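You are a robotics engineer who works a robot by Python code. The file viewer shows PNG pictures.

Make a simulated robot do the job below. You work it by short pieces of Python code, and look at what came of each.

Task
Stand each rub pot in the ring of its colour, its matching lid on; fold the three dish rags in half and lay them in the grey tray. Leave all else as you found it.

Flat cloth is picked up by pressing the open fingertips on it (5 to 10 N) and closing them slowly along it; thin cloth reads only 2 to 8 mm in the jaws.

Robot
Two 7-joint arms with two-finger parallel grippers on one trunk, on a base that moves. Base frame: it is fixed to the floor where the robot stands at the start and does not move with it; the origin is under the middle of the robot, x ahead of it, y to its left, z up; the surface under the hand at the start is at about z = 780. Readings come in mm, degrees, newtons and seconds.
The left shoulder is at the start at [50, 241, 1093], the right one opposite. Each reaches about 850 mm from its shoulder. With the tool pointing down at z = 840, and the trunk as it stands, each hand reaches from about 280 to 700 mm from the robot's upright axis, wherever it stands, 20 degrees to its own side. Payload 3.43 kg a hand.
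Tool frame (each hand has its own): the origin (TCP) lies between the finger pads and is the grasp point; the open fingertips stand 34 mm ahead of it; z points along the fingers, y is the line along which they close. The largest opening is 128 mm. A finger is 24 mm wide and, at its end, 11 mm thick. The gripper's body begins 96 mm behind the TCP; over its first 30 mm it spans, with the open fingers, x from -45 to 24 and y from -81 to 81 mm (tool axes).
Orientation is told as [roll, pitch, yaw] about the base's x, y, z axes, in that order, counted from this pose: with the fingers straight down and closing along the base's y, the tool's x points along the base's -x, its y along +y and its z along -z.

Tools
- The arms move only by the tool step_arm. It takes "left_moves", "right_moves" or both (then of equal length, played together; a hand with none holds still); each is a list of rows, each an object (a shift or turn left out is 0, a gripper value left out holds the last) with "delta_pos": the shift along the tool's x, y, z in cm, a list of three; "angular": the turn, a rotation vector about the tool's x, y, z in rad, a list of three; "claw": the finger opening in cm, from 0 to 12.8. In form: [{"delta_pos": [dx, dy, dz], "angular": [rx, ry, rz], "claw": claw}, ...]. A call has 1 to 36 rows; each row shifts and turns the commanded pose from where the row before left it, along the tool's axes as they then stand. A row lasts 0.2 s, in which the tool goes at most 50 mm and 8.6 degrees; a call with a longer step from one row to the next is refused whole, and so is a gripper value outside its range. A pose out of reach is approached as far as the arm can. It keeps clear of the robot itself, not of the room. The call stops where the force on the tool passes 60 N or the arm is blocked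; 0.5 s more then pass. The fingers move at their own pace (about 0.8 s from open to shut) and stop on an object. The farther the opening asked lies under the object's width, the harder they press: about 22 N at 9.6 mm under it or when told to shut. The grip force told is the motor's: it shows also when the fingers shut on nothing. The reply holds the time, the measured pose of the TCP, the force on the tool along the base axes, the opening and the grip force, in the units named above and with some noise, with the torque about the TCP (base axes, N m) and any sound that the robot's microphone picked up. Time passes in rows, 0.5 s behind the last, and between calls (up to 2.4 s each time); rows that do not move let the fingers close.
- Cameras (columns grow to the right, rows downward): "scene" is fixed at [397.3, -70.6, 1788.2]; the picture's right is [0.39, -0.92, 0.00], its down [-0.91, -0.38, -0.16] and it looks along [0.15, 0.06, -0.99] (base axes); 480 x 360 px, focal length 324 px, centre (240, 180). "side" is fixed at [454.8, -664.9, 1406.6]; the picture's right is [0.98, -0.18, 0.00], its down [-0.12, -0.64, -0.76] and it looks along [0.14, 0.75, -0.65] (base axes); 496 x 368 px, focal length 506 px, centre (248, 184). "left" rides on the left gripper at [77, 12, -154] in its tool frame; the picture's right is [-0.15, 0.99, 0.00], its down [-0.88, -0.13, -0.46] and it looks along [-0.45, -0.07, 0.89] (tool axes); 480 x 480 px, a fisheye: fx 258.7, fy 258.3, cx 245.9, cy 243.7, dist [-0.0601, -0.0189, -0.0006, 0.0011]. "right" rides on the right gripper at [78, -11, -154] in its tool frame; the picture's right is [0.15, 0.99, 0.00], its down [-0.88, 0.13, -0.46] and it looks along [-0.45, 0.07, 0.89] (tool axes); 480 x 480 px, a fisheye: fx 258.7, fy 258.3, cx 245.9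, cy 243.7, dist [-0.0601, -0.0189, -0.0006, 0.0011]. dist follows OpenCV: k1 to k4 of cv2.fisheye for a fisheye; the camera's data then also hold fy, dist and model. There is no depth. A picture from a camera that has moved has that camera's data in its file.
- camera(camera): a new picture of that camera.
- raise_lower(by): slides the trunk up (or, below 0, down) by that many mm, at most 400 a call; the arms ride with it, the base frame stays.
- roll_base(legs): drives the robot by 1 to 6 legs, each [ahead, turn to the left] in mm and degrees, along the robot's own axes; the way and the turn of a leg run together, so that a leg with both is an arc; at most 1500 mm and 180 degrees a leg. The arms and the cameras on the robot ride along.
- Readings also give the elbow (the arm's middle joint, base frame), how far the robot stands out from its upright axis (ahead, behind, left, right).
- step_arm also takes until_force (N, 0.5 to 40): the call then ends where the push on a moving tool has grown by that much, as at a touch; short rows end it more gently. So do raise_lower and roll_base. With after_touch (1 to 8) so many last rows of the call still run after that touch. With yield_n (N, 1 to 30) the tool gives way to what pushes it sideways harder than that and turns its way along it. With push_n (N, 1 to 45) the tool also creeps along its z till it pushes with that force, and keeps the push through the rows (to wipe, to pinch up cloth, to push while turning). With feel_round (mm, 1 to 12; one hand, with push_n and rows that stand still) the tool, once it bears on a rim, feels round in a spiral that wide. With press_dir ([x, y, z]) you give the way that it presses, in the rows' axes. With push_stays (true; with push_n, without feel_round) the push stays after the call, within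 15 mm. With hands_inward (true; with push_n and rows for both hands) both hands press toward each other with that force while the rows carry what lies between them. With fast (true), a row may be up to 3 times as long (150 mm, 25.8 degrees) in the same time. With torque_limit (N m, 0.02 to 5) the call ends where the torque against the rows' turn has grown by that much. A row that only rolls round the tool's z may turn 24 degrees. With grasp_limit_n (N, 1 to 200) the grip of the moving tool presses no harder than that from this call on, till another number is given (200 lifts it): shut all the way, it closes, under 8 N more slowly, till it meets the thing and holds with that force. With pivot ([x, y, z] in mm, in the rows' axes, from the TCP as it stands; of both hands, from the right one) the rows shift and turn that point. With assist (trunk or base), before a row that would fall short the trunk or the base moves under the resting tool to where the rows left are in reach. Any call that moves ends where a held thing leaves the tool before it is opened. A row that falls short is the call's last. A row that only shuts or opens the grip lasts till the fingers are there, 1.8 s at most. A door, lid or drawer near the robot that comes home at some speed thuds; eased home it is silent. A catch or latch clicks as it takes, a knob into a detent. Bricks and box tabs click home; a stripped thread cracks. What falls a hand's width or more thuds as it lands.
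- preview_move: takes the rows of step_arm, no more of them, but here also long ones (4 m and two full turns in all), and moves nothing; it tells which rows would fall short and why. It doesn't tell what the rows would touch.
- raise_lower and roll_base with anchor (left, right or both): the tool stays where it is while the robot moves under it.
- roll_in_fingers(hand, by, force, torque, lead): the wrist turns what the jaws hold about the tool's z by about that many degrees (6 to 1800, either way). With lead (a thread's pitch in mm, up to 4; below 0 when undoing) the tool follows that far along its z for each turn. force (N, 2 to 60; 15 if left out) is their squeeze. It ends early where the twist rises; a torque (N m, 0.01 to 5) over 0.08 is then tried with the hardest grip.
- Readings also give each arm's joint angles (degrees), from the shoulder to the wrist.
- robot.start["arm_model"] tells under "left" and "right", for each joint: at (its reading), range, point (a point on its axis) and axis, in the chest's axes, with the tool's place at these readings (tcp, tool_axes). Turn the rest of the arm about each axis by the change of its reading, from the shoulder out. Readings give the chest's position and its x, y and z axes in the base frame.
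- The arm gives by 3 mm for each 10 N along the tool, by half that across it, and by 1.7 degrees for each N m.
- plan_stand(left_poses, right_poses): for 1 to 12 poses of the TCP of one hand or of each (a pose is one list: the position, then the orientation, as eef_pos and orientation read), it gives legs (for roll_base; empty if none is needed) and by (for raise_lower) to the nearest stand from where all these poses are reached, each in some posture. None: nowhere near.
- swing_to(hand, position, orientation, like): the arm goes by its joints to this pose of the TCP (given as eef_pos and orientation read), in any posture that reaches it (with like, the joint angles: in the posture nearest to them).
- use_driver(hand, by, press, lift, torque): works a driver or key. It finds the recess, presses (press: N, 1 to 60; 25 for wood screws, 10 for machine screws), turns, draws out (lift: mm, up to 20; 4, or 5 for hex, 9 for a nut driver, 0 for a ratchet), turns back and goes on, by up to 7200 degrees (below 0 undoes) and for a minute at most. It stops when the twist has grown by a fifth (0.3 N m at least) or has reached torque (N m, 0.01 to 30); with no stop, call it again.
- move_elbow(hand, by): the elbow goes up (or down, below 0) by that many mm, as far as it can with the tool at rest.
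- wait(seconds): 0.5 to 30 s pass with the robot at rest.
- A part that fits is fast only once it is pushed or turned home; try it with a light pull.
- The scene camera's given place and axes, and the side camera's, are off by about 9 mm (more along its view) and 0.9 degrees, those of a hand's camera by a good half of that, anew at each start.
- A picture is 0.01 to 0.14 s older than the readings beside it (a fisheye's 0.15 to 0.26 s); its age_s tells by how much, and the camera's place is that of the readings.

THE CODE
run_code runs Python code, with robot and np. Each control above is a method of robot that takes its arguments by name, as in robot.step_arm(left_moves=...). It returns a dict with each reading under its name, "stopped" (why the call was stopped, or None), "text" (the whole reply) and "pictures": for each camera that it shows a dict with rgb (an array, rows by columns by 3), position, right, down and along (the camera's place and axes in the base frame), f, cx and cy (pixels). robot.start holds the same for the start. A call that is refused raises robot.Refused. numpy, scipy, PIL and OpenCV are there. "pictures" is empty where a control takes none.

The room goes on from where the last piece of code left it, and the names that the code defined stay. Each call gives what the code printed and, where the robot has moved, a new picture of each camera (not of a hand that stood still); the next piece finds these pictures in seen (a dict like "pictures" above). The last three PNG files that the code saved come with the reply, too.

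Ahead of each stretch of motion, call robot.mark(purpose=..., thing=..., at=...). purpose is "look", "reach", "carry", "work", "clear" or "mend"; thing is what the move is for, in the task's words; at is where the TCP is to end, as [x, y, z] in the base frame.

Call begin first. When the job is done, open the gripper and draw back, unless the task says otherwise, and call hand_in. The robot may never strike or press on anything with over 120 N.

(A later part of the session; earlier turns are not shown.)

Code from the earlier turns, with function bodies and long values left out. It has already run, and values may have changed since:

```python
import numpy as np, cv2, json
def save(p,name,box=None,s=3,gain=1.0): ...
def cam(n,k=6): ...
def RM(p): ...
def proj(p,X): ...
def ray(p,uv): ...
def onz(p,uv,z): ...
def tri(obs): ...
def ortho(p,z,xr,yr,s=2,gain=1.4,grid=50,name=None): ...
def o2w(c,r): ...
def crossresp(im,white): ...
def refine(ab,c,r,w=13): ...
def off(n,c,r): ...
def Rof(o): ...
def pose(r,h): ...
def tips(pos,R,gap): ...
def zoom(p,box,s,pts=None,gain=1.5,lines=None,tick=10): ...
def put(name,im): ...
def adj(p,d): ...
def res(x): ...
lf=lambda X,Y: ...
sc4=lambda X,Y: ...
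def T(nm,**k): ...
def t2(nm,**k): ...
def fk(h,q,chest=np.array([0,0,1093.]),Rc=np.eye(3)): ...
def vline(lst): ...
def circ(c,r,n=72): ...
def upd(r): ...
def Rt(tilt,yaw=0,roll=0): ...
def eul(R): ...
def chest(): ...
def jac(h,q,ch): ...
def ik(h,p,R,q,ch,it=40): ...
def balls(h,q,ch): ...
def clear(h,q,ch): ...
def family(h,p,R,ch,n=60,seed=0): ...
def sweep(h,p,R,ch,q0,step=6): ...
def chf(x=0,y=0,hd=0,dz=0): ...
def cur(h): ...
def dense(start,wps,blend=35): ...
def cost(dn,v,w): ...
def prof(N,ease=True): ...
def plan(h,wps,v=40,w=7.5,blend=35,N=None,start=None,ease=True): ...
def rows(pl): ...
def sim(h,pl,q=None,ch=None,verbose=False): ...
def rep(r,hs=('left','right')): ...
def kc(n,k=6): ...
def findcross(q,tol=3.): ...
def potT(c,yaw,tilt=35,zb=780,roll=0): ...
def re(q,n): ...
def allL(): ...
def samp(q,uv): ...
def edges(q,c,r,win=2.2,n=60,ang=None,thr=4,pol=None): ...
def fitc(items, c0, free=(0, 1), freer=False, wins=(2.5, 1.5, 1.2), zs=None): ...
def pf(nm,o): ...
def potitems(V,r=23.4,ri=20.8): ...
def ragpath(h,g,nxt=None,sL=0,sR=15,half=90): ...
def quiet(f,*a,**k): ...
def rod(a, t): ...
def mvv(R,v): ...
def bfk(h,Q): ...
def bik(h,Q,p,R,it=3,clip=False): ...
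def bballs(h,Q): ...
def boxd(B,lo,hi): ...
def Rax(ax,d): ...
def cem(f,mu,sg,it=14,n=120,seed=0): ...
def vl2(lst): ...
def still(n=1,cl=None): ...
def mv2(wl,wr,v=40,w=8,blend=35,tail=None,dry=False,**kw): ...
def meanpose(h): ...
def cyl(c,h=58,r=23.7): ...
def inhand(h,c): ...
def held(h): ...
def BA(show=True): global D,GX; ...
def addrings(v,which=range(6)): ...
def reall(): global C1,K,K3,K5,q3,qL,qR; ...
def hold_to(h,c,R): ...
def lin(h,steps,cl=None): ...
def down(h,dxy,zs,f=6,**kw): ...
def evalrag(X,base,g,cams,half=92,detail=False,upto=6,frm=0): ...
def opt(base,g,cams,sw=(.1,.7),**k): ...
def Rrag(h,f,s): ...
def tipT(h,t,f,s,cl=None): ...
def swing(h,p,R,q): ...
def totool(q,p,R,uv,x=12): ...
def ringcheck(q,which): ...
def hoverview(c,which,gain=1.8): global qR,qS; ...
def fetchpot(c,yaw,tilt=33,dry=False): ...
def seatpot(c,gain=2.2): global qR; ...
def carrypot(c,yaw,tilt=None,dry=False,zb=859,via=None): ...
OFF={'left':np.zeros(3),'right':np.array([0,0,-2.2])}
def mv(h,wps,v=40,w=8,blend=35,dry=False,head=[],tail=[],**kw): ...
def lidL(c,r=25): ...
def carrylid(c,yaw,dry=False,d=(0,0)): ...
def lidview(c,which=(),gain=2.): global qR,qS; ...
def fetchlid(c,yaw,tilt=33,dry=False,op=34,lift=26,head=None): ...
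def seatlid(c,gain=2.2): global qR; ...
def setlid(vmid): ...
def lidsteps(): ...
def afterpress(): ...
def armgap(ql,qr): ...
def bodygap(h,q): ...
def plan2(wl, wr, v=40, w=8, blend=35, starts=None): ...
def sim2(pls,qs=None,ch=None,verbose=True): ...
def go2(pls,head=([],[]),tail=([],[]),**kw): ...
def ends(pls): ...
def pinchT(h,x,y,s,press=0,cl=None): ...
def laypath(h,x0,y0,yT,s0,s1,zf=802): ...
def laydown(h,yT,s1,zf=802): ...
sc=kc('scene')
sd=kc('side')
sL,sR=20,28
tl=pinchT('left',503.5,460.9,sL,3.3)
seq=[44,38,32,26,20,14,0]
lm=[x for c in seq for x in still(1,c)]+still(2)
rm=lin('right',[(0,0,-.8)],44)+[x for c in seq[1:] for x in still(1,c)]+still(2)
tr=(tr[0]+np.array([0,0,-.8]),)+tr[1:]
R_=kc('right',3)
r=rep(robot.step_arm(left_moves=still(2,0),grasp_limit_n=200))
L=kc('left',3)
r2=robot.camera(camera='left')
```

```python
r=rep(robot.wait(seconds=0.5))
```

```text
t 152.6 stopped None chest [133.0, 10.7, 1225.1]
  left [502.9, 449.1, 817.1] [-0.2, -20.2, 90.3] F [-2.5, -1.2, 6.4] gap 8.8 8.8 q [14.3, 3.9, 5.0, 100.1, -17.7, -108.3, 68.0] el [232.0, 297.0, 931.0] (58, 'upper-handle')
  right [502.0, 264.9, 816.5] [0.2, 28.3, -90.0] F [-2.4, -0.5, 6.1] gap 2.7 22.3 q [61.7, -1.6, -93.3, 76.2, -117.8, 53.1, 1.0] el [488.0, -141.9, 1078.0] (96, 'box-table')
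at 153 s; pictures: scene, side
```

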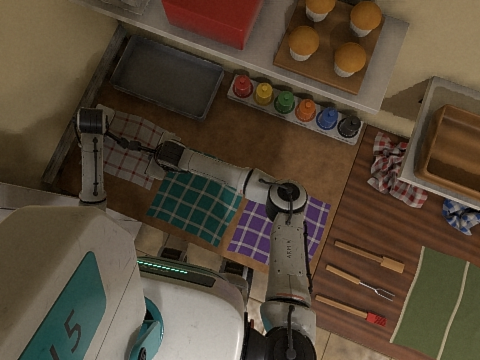

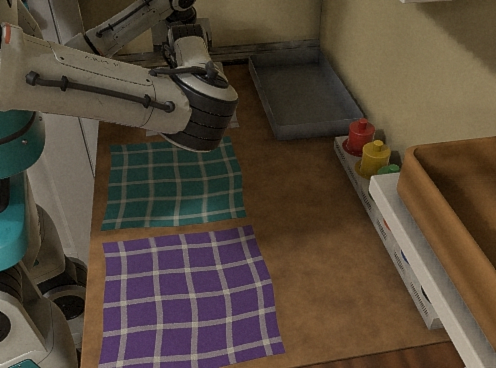

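```python
r=rep(robot.step_arm(left_moves=still(1,9)+still(1,0)+still(2),grasp_limit_n=200))
for h,t in(('left',tl),('right',tr)):print(h,'cmd-meas',(t[0]-cur(h)[0]).round(1))
L=kc('left',3)
put('b.png',cv2.resize(np.clip(L['rgb']*1.8,0,255).astype(np.uint8),None,fx=2,fy=2,interpolation=cv2.INTER_CUBIC))
```

```text
t 159.7 stopped None chest [133.4, 11.0, 1225.1]
  left [503.2, 448.5, 818.3] [-0.2, -19.9, 90.3] F [-1.0, -1.7, 0.0] gap 2.4 7.1 q [14.4, 3.8, 5.1, 100.4, -17.6, -108.6, 67.8] el [232.0, 296.0, 931.0] (58, 'upper-handle')
  right [502.1, 265.0, 816.5] [0.2, 28.3, -90.0] F [-3.0, -1.4, 6.9] gap 2.7 22.5 q [61.8, -1.6, -93.3, 76.2, -117.7, 53.2, 1.0] el [488.0, -141.9, 1078.0] (96, 'box-table')
  NOTE ["left joints allow a turn about the tool's z of: [300.0, -70.0]"]
left cmd-meas [ 0.3  0.8 -4.7]
right cmd-meas [ 0.9 -0.6 -4.1]
at 160 s; pictures: scene, left, side, b.png
```

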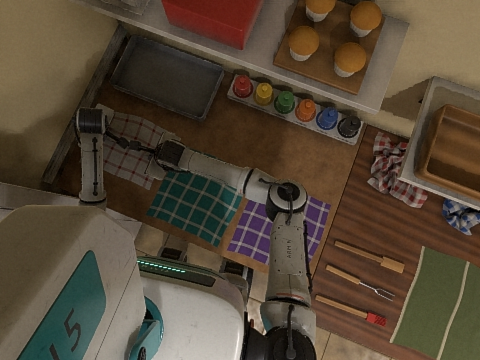

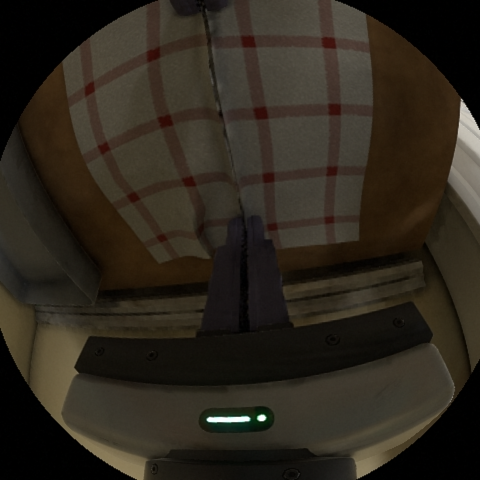

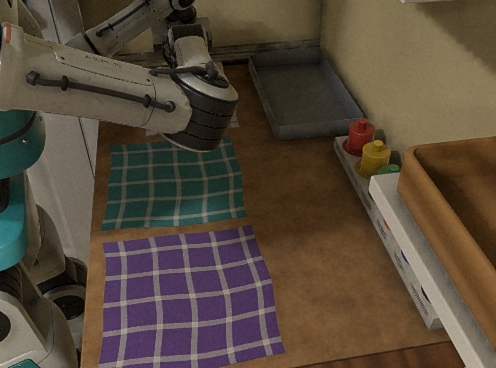

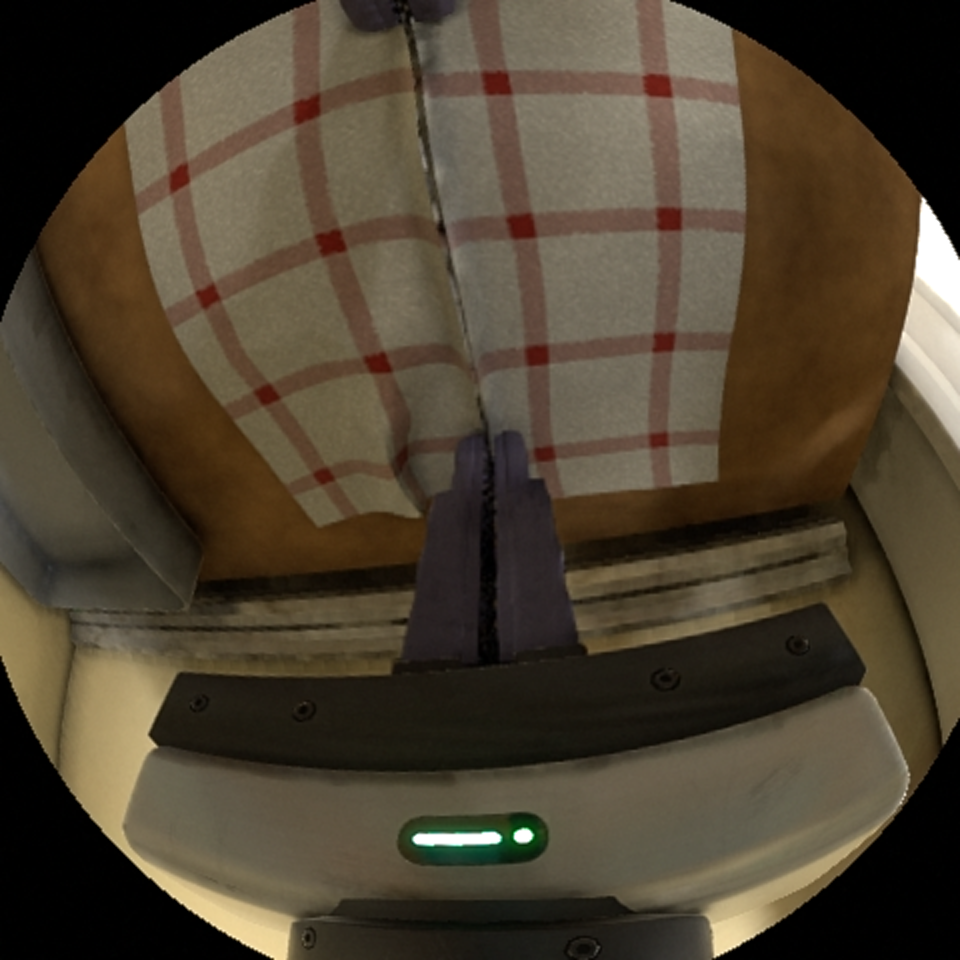

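```python
OFF['left']=np.zeros(3);OFF['right']=np.array([0.9,-0.6,-4.1])
for h in('left','right'):
    p,R=cur(h);print(h,(p+34*R[:,2]).round(1))
def lp(h,x0,y0,yT,s0,s1):
    return [tipT(h,(x0+12,y0,855),16,s0)+(30,),tipT(h,(x0+60,(y0+yT)/2,935),28,s0)+(40,),tipT(h,(720,yT,952),40,s1)+(40,),tipT(h,(832,yT,925),45,s1)]
P1=plan2(lp('left',503,460,432,sL,sL),lp('right',502,281,253,sR,sR),v=30)
qs=sim2(P1)
print()
P2=plan2(laydown('left',432,sL),laydown('right',253,sR),v=20,starts=ends(P1))
qs2=sim2(P2,qs)
```

```text
left [503.3 460.1 786.3]
right [502.2 281.1 786.6]
[505. 460. 796.] sp 180 L [  14    4    6  103  -17 -109   68] [229. 295. 930.] (58, 'upper-handle') 51 R [  63   -1  -94   78 -120   54    4] (102, 'box-table') 101 25 0
[508. 460. 816.] sp 179 L [  12    4    7  109  -16 -108   67] [222. 293. 928.] (59, 'upper-handle') 50 R [  65   -1  -95   83 -126   56    9] (122, 'box-table') 106 25 0
[514. 460. 844.] sp 179 L [  11    3    8  115  -14 -108   67] [217. 290. 926.] (60, 'upper-handle') 49 R [  68   -1  -95   89 -131   61   15] (139, 'elbow-shelf') 110 25 0
[525. 457. 871.] sp 179 L [  12    3    9  119  -13 -108   67] [221. 288. 927.] (62, 'upper-handle') 46 R [  71   -1  -95   92 -135   64   17] (127, 'elbow-shelf') 115 26 0
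[540. 453. 896.] sp 179 L [  14    2    9  121  -13 -108   68] [233. 287. 930.] (65, 'upper-handle') 43 R [  74    0  -95   95 -136   67   18] (116, 'elbow-shelf') 120 26 0
[559. 448. 920.] sp 179 L [  17    1    8  122  -13 -108   69] [247. 286. 935.] (69, 'upper-handle') 42 R [  77    1  -94   96 -137   68   17] (107, 'elbow-shelf') 125 26 0
[584. 444. 935.] sp 179 L [  20    0    7  120  -13 -106   70] [262. 283. 940.] (75, 'upper-handle') 41 R [  78    2  -94   96 -137   67   15] (101, 'elbow-shelf') 129 26 0
[613. 442. 940.] sp 179 L [  22    0    6  116  -14 -102   72] [275. 281. 946.] (81, 'upper-handle') 43 R [  79    3  -94   93 -138   65   12] (98, 'elbow-shelf') 132 26 0
[642. 439. 943.] sp 179 L [ 25  -1   6 111 -14 -98  74] [288. 279. 952.] (85, 'upper-handle') 44 R [  80    4  -94   90 -138   62   10] (96, 'elbow-shelf') 134 26 0
[672. 436. 947.] sp 179 L [ 27  -2   5 106 -15 -94  75] [300. 277. 959.] (83, 'body-shelf') 45 R [  80    4  -94   87 -139   59    7] (88, 'body-shelf') 135 26 0
[701. 434. 949.] sp 179 L [ 30  -2   4 101 -15 -89  77] [312. 276. 967.] (74, 'body-shelf') 48 R [  81    4  -95   82 -139   56    4] (80, 'body-shelf') 136 26 0
[730. 433. 948.] sp 179 L [ 33  -3   4  95 -15 -84  79] [324. 276. 975.] (74, 'body-shelf') 51 R [  80    4  -95   77 -139   52    1] (74, 'wrist-shelf') 135 26 0
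[759. 432. 943.] sp 179 L [ 35  -3   4  88 -16 -79  81] [336. 277. 984.] (61, 'wrist-shelf') 57 R [  80    3  -95   71 -138   48   -3] (61, 'wrist-shelf') 132 26 0
[787. 432. 936.] sp 179 L [ 38  -3   4  81 -16 -73  83] [348. 278. 995.] (51, 'wrist-shelf') 63 R [  79    1  -96   63 -137   44   -7] (54, 'wrist-shelf') 127 26 0
[811. 432. 930.] sp 179 L [ 41  -3   3  73 -17 -68  85] [ 360.  280. 1006.] (47, 'wrist-shelf') 70 R [  79   -1  -96   56 -135   39  -11] (52, 'wrist-shelf') 122 26 0
[826. 432. 926.] sp 179 L [ 43  -3   3  68 -17 -65  87] [ 368.  281. 1014.] (47, 'wrist-shelf') 75 R [  78   -3  -96   50 -133   36  -15] (54, 'wrist-shelf') 118 26 0
[832. 432. 925.] sp 179 L [ 44  -3   3  66 -18 -64  87] [ 371.  282. 1017.] (47, 'wrist-shelf') 77 R [  78   -4  -96   48 -132   35  -16] (53, 'body-back') 116 26 0

[832. 432. 919.] sp 179 L [ 44  -3   3  66 -18 -63  87] [ 369.  282. 1016.] (53, 'wrist-shelf') 76 R [  77   -4  -97   48 -133   35  -16] (54, 'body-back') 115 26 0
[831. 432. 906.] sp 179 L [ 43  -3   3  65 -18 -61  88] [ 365.  282. 1012.] (61, 'body-back') 74 R [  76   -5  -97   46 -134   34  -16] (55, 'body-back') 113 26 0
[822. 432. 891.] sp 179 L [ 41  -3   3  66 -18 -61  88] [ 359.  281. 1005.] (67, 'body-back') 70 R [  75   -5  -97   47 -134   33  -15] (61, 'body-back') 112 26 0
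[807. 432. 879.] sp 179 L [ 39  -3   3  68 -18 -64  87] [352. 280. 998.] (76, 'body-back') 66 R [  74   -4  -97   49 -134   35  -14] (70, 'body-back') 112 26 0
[792. 432. 866.] sp 179 L [ 38  -3   3  69 -18 -66  86] [347. 280. 994.] (83, 'body-back') 64 R [  73   -3  -97   50 -132   36  -14] (78, 'body-back') 112 26 0
[778. 432. 852.] sp 179 L [ 38  -3   3  69 -18 -69  85] [346. 280. 993.] (88, 'body-back') 63 R [  72   -3  -97   50 -127   37  -17] (83, 'body-back') 111 26 0
[764. 432. 838.] sp 179 L [ 38  -3   3  68 -18 -73  84] [346. 281. 993.] (90, 'body-back') 64 R [  72   -4  -96   49 -122   38  -20] (86, 'body-back') 110 26 0
[750. 432. 824.] sp 179 L [ 38  -2   3  67 -19 -75  83] [347. 281. 994.] (93, 'body-back') 65 R [  70   -4  -95   48 -117   39  -24] (89, 'body-back') 107 26 0
[738. 432. 812.] sp 179 L [ 38  -2   3  65 -19 -78  83] [348. 282. 995.] (93, 'elbow-frame') 66 R [  69   -5  -94   46 -113   40  -27] (92, 'body-back') 104 26 0
[731. 432. 805.] sp 179 L [ 39  -2   3  64 -19 -79  82] [349. 283. 996.] (93, 'elbow-frame') 66 R [  69   -5  -93   45 -110   40  -29] (94, 'body-back') 103 26 0
[728. 432. 802.] sp 179 L [ 39  -2   2  64 -19 -79  82] [349. 283. 996.] (93, 'elbow-frame') 67 R [  68   -5  -93   44 -110   41  -30] (95, 'body-table') 102 26 0
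at 160 s; pictures: none, as the robot has not moved
```

```python
robot.mark(purpose='carry',thing='white dish rag',at=[float(v) for v in P1[0][1][-1][0]])
r=go2(P1,tail=(still(2),still(2)))
def look(g=1.4):
    global sc,sd,L,R_
    sc=kc('scene');sd=kc('side');L=kc('left',3);R_=kc('right',3)
    put('a.png',np.hstack([zoom(sc,(60,10,300,190),4,gain=g,tick=0),zoom(sd,(160,0,400,180),4,gain=g,tick=0)]))
    put('b.png',cv2.resize(np.hstack([np.clip(L['rgb']*g*1.2,0,255).astype(np.uint8),np.clip(R_['rgb']*g*1.2,0,255).astype(np.uint8)]),None,fx=1.8,fy=1.8,interpolation=cv2.INTER_CUBIC))
look()
```

```text
t 163.7 stopped None chest [133.9, 11.5, 1225.1]
  left [809.6, 419.2, 941.1] [-46.7, -14.2, 104.1] F [-2.2, 0.5, -0.6] gap 2.4 6.9 q [43.9, -3.7, 4.1, 66.1, -18.3, -62.9, 86.5] el [370.0, 279.0, 1016.0] (53, 'wrist-shelf')
  right [811.1, 238.3, 945.7] [48.1, 19.1, -69.3] F [-1.3, -2.2, 0.1] gap 2.7 22.2 q [77.2, -4.1, -94.5, 47.6, -132.2, 36.1, -18.6] el [513.0, -124.0, 1155.0] (53, 'body-back')
  NOTE ["left joints allow a turn about the tool's z of: [340.0, -70.0]", "right joints allow a turn about the tool's z of: [220.0, -170.0]"]
   left tip [832.2 430.8 918.5] err [ 0.2 -1.2 -6.5]
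   right tip [832.1 254.2 924.2] err [ 0.3  1.3 -0.5]
at 164 s; pictures: scene, right, left, side, a.png, b.png
```

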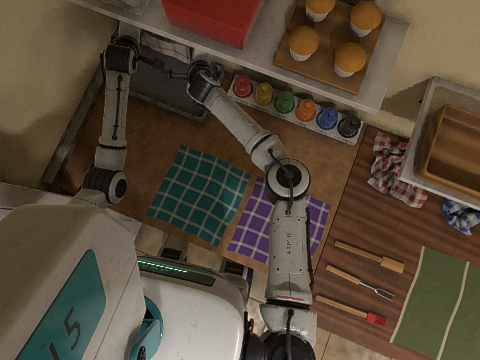

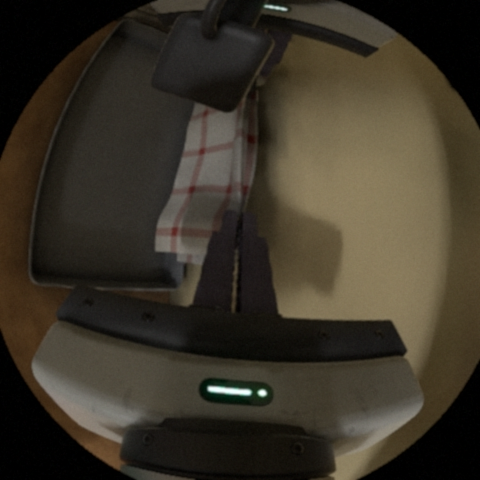

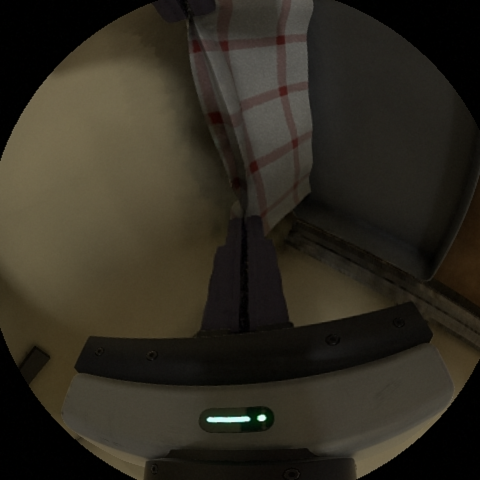

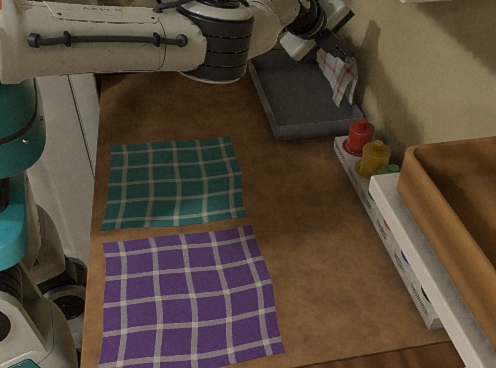

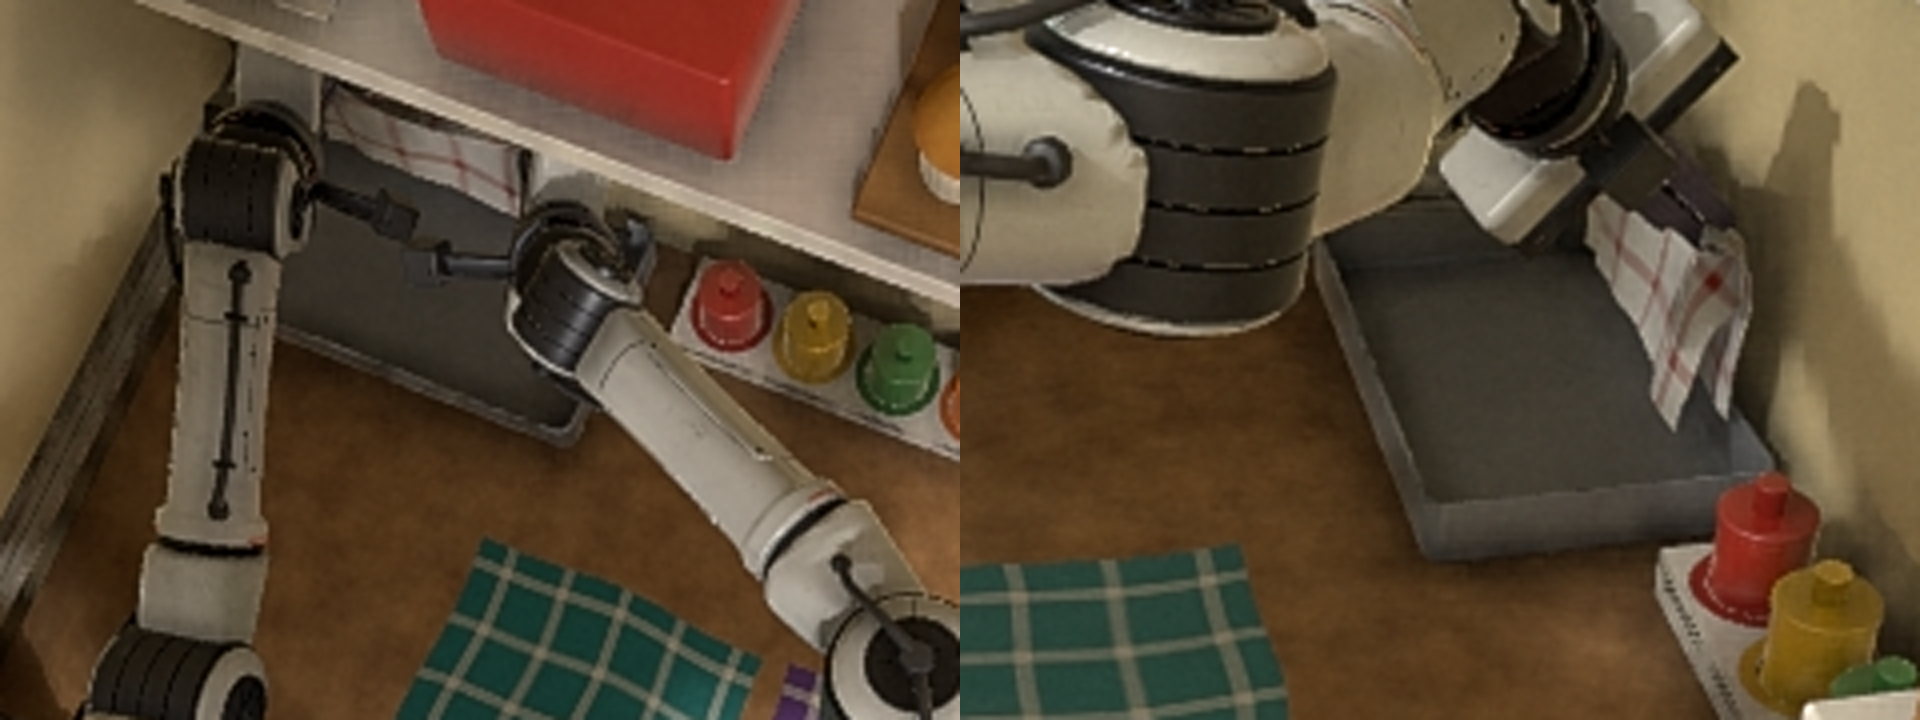

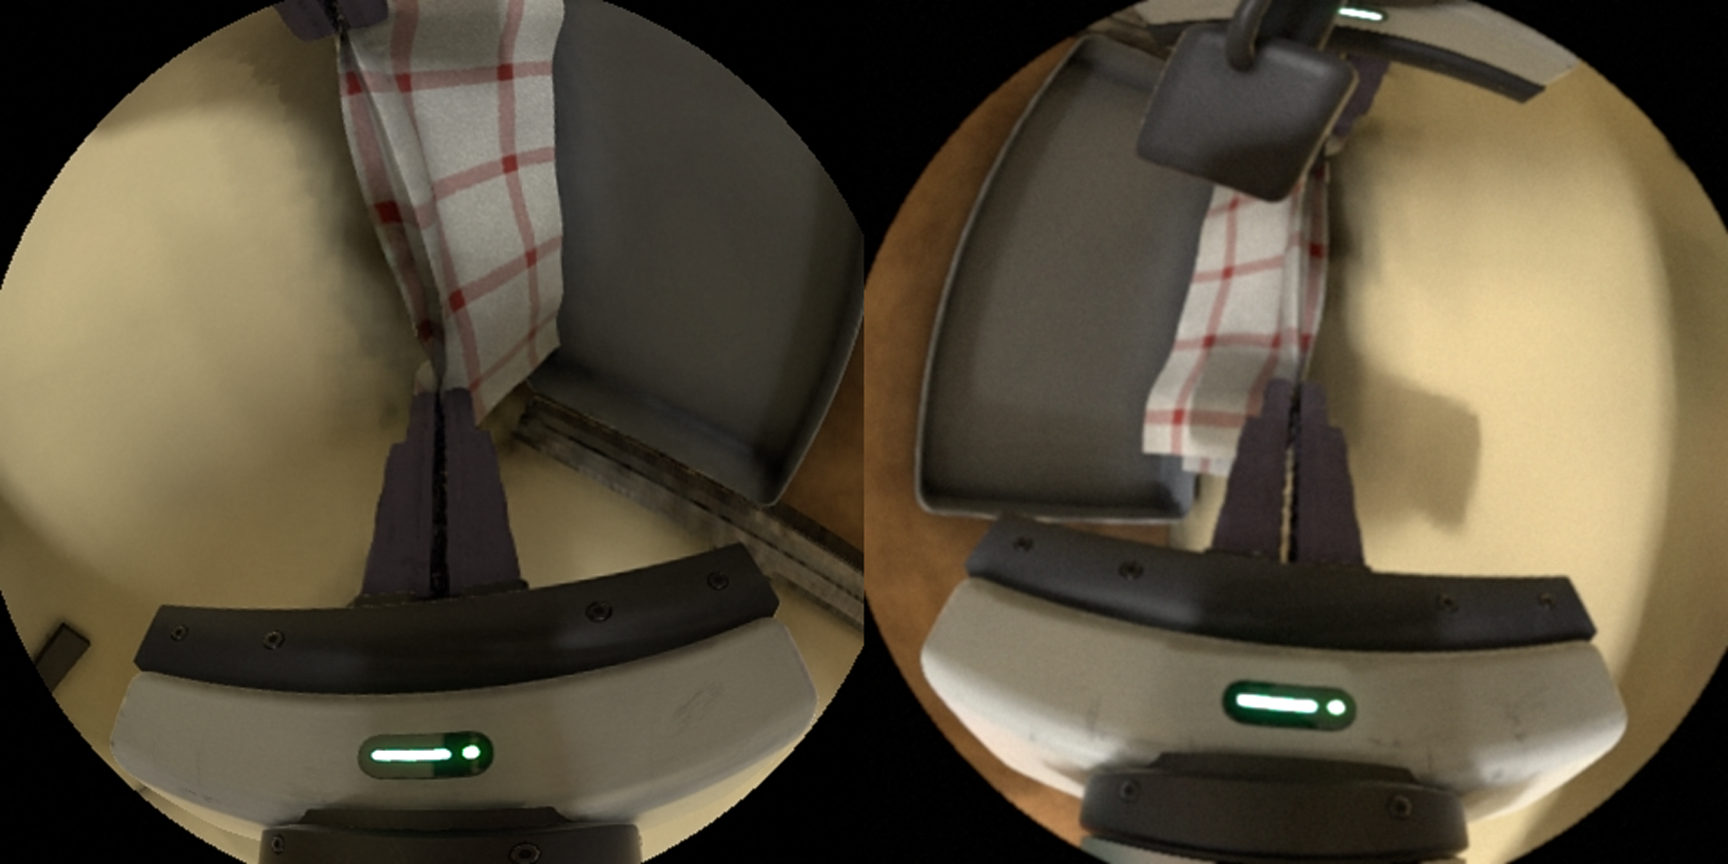

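```python
put('a.png',np.hstack([zoom(sd,(305,30,385,130),9,gain=1.7),zoom(R_,(130,150,270,306),900/156,gain=2)[:900]]))
put('b.png',zoom(L,(170,0,350,260),4,gain=2.5))
```

```text
at 164 s; pictures: a.png, b.png
```

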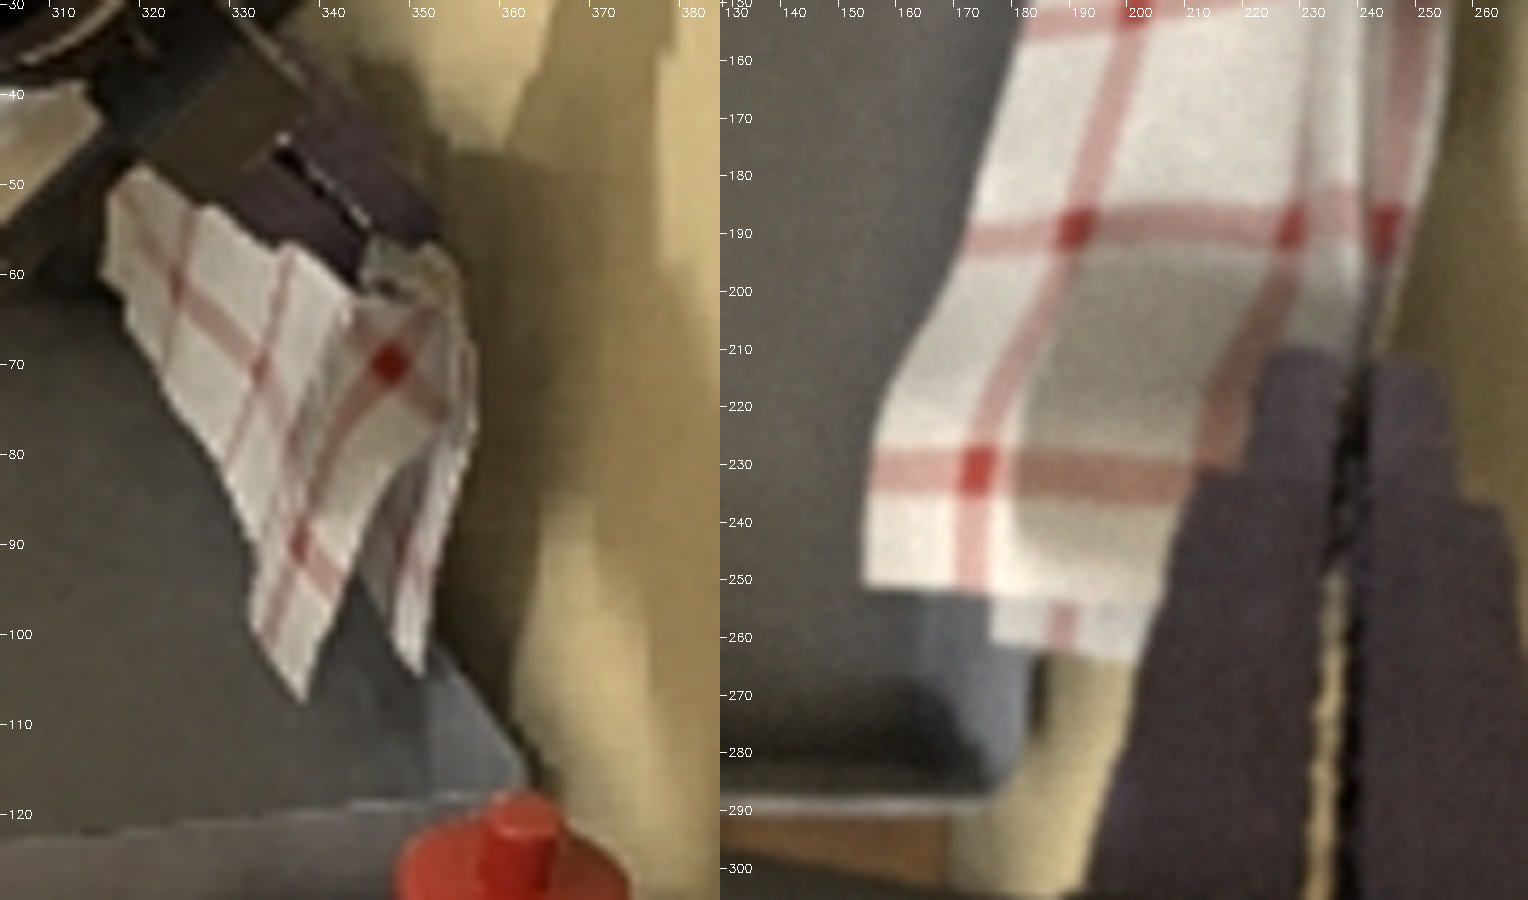

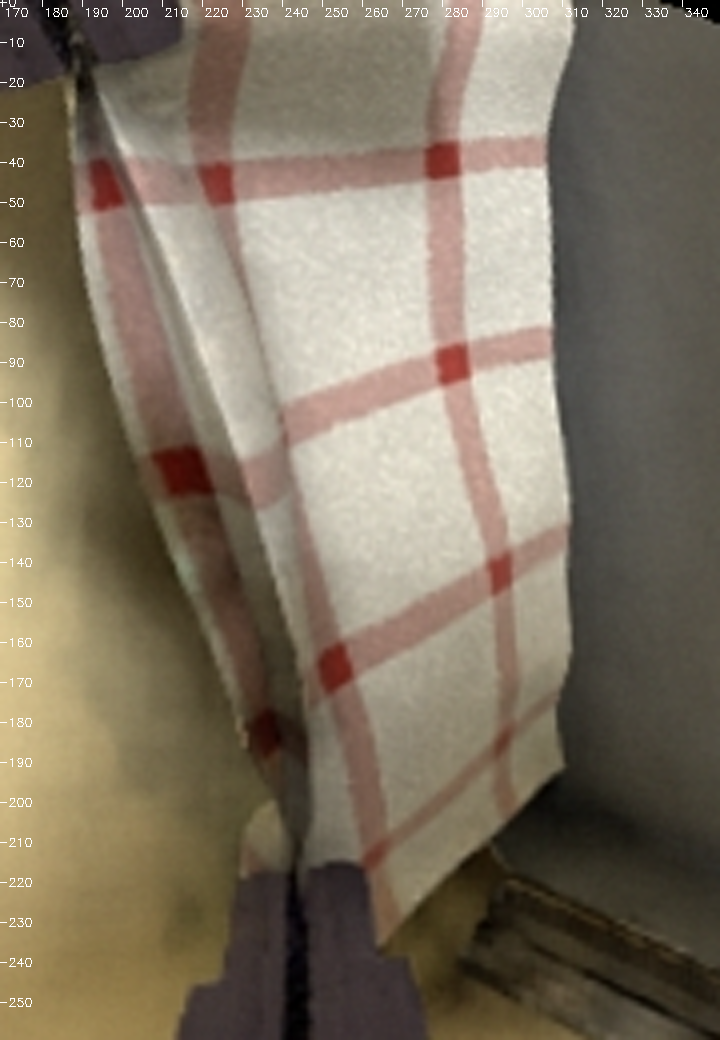

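```python
print('near corner',tri([(sd,(338,107.5)),(R_,(154.5,250.7))]))
print('far corner',tri([(sd,(351,105)),(R_,(176.5,260.5))]))
print('dot',tri([(sd,(337.8,90)),(R_,(174,231))]))
print('tray far right rim corner',tri([(sd,(363,117)),(R_,(181,286))]))
print('left near corner at z', [onz(L,[(310.5,192)],z).round() for z in (805,815,825)])
```

```text
near corner (array([814.87191065, 218.23632255, 821.54410502]), [array([ 0.1, -0.1]), array([-0.2, -0. ])])
far corner (array([840.25679499, 210.31802935, 829.82722022]), [array([ 0.1, -0.1]), array([-0.3, -0. ])])
dot (array([818.72541197, 241.9062177 , 850.40240705]), [array([ 0.1, -0.1]), array([-0.3, -0. ])])
tray far right rim corner (array([857.84606185, 178.51353416, 818.32457612]), [array([ 0.4, -0.3]), array([-0.9, -0.1])])
left near corner at z [array([[841., 468., 805.]]), array([[835., 460., 815.]]), array([[829., 451., 825.]])]
at 164 s; pictures: none, as the robot has not moved
```

```python
def ld(h,yT,s1,dz=0,fe=30):
    return [tipT(h,(827,yT,896+dz),45,s1)+(10,),tipT(h,(790,yT,868+dz),41,s1)+(20,),tipT(h,(745,yT,826+dz),35,s1)+(20,),tipT(h,(720,yT,805+dz),fe,s1)]
P2=plan2(ld('left',433,sL),ld('right',253,sR),v=16)
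qs2=sim2(P2)
robot.mark(purpose='carry',thing='white dish rag',at=[float(v) for v in P2[0][1][-1][0]])
r=go2(P2,tail=(still(2),still(2)))
look()
```

```text
[831. 431. 914.] sp 177 L [ 43  -4   4  66 -18 -62  87] [ 368.  279. 1014.] (57, 'wrist-shelf') 73 R [  77   -4  -95   47 -133   36  -18] (53, 'body-back') 115 27 0
[829. 432. 906.] sp 179 L [ 43  -4   4  66 -18 -61  87] [ 365.  279. 1010.] (62, 'body-back') 71 R [  76   -4  -95   47 -135   35  -17] (56, 'body-back') 113 27 0
[823. 433. 894.] sp 180 L [ 41  -3   4  66 -18 -61  87] [ 359.  278. 1005.] (67, 'body-back') 68 R [  74   -4  -96   47 -137   34  -15] (61, 'body-back') 112 27 0
[812. 433. 884.] sp 180 L [ 39  -3   4  68 -18 -62  86] [352. 277. 998.] (76, 'body-back') 64 R [  73   -3  -96   50 -138   35  -13] (70, 'body-back') 113 27 0
[799. 433. 875.] sp 180 L [ 37  -3   4  71 -18 -64  86] [345. 276. 991.] (85, 'body-back') 60 R [  73   -3  -96   52 -138   36  -11] (79, 'body-back') 113 27 0
[787. 433. 865.] sp 180 L [ 36  -3   4  72 -18 -65  85] [338. 275. 985.] (93, 'body-back') 56 R [  72   -2  -96   54 -139   37  -10] (88, 'body-back') 113 27 0
[775. 433. 854.] sp 180 L [ 34  -3   4  74 -18 -66  84] [331. 275. 980.] (95, 'box-wallL') 53 R [  71   -2  -96   55 -139   38   -9] (96, 'body-back') 113 27 0
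[764. 433. 843.] sp 180 L [ 33  -3   4  75 -18 -67  84] [325. 274. 975.] (95, 'box-wallL') 50 R [  70   -2  -96   56 -139   38   -8] (102, 'body-table') 112 27 0
[752. 433. 833.] sp 180 L [ 31  -3   4  76 -18 -68  83] [318. 273. 970.] (95, 'box-wallL') 47 R [  69   -1  -96   57 -138   39   -8] (95, 'body-table') 111 27 0
[740. 433. 822.] sp 180 L [ 30  -3   4  77 -18 -70  83] [313. 273. 967.] (95, 'box-wallL') 45 R [  68   -1  -96   58 -137   39   -8] (88, 'body-table') 110 27 0
[729. 433. 813.] sp 180 L [ 29  -3   4  77 -18 -71  82] [310. 273. 964.] (91, 'body-table') 44 R [  68   -1  -96   58 -136   39   -8] (83, 'body-table') 109 27 0
[723. 433. 807.] sp 180 L [ 29  -3   4  77 -18 -72  82] [308. 273. 963.] (88, 'body-table') 43 R [  67   -1  -96   58 -134   40   -9] (80, 'body-table') 109 27 0
[720. 433. 805.] sp 180 L [ 29  -3   4  77 -18 -73  82] [307. 273. 963.] (87, 'body-table') 43 R [  67   -1  -96   58 -134   40   -9] (79, 'body-table') 109 27 0
t 167.3 stopped None chest [133.9, 11.5, 1225.1]
  left [704.1, 421.3, 833.3] [-31.5, -17.2, 100.4] F [-2.5, -1.0, -0.5] gap 2.4 7.2 q [28.6, -2.5, 3.8, 77.4, -17.9, -73.0, 82.3] el [307.0, 274.0, 963.0] (87, 'body-table')
  right [704.9, 237.2, 830.2] [33.5, 24.1, -75.0] F [-1.9, -0.8, 0.4] gap 2.7 22.2 q [67.5, -1.2, -97.5, 58.4, -134.0, 38.9, -7.5] el [501.0, -142.0, 1104.0] (78, 'body-table')
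  NOTE ["left joints allow a turn about the tool's z of: [340.0, -80.0]", "right joints allow a turn about the tool's z of: [210.0, -200.0]"]
   left tip [720.  432.9 805.6] err [ 0.1 -0.1  0.6]
   right tip [720.  253.2 804.3] err [-0.1  0.2 -0.8]
at 167 s; pictures: scene, right, left, side, a.png, b.png
```

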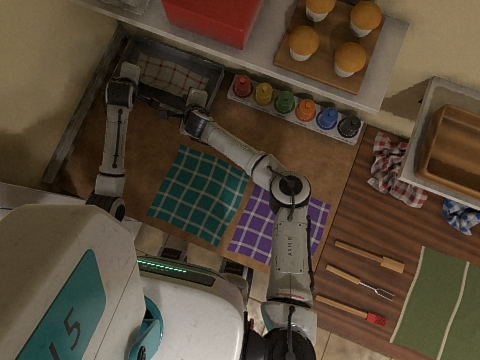

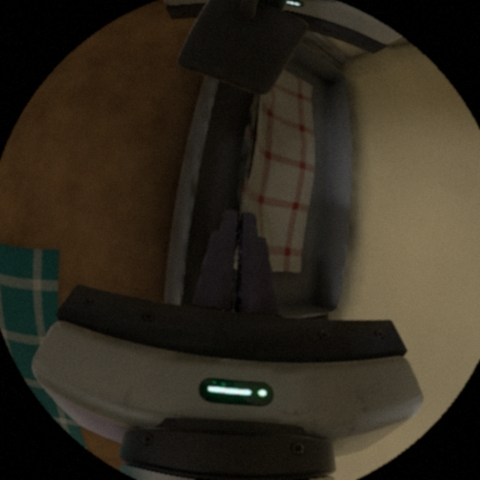

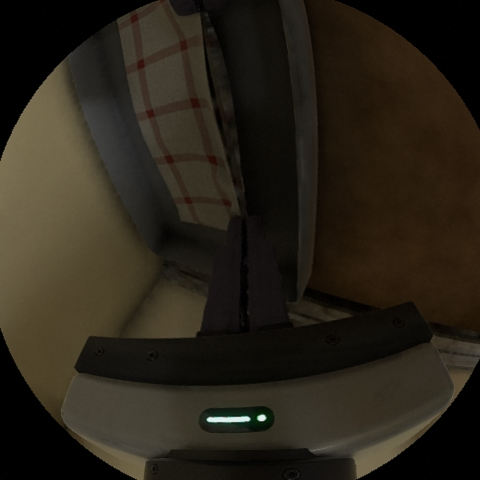

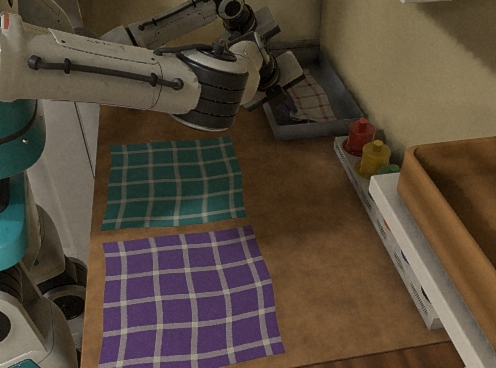

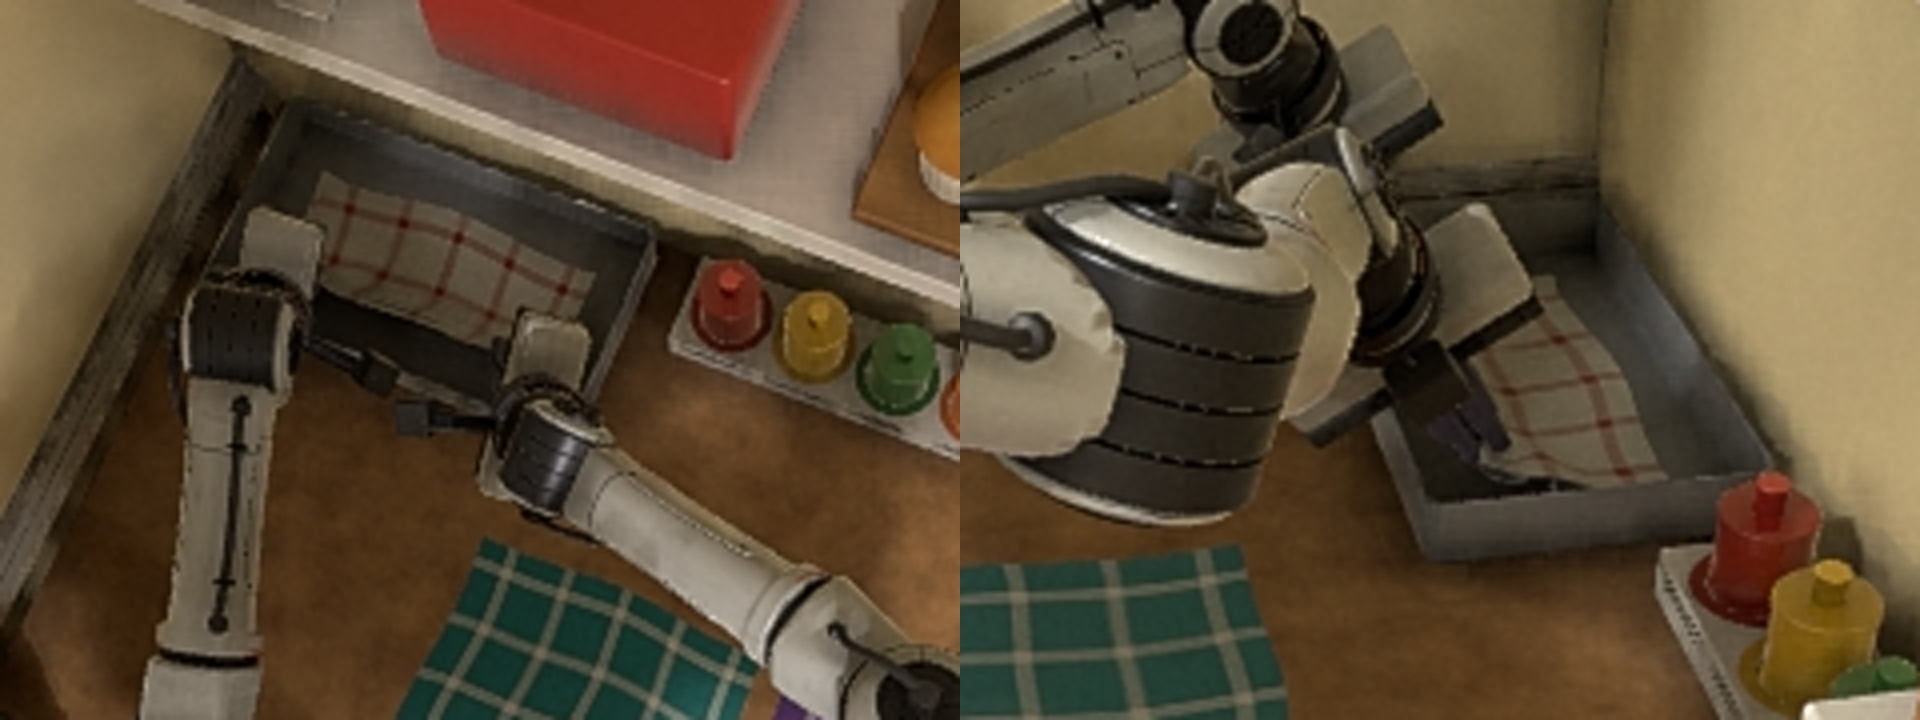

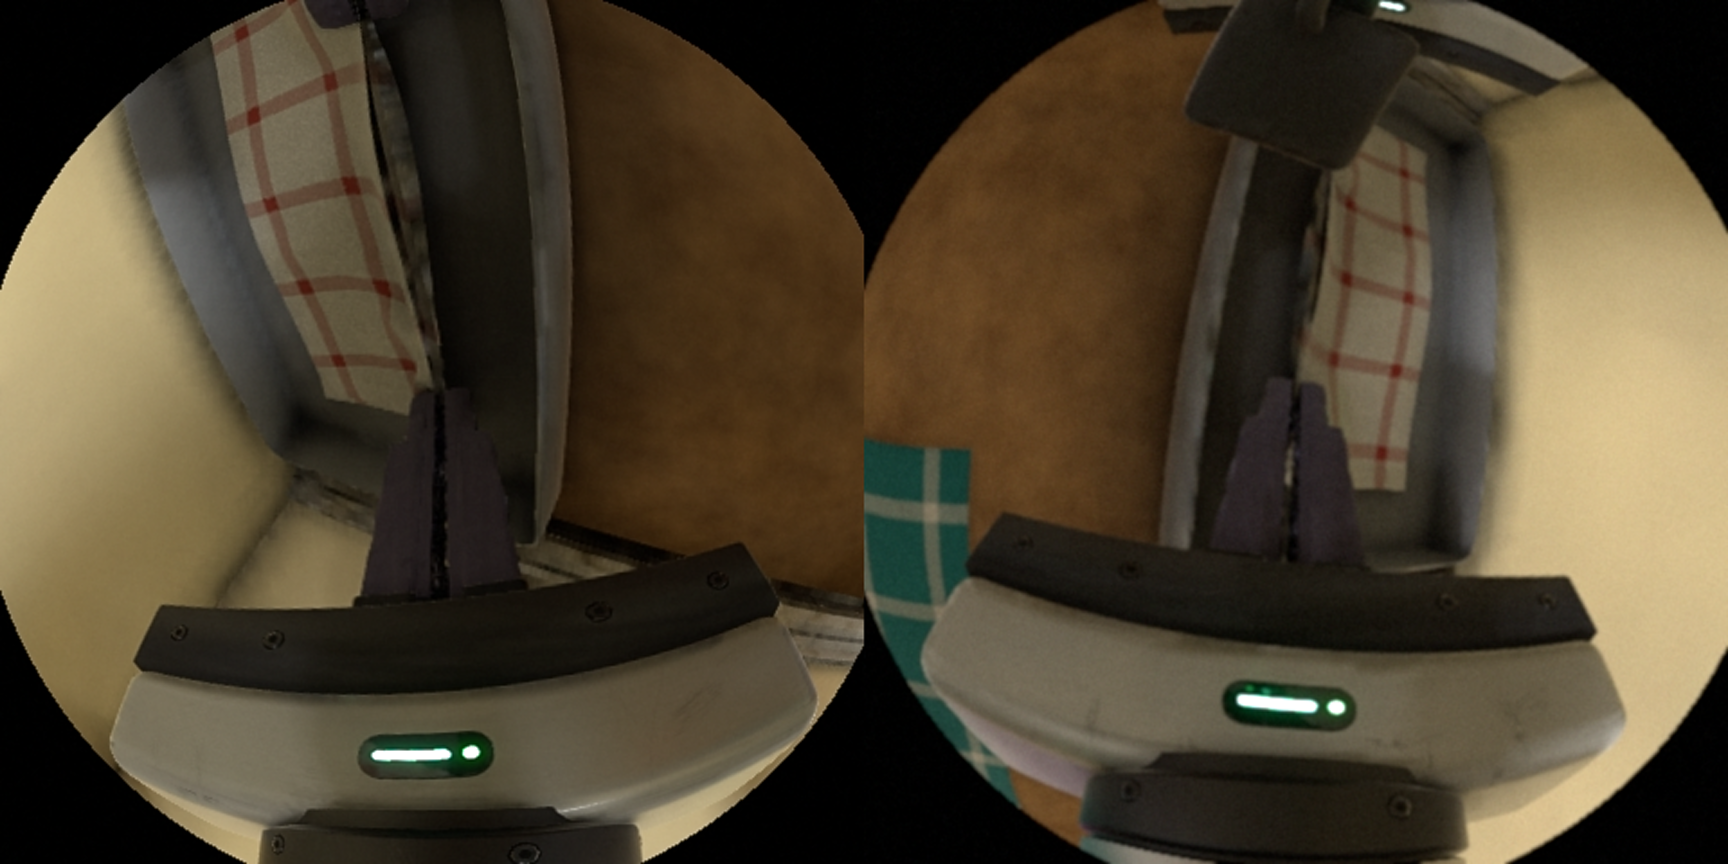

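```python
sd=kc('side',10);R_=kc('right',10);L=kc('left',10)
put('a.png',np.hstack([zoom(sd,(270,55,360,135),10,gain=2.5),zoom(R_,(225,170,335,290),800/120,gain=3.5)[:800]]))
put('b.png',np.hstack([zoom(L,(100,0,280,260),4,gain=3.5),zoom(R_,(200,50,350,310),4,gain=3.5)]))
```

```text
at 167 s; pictures: a.png, b.png
```

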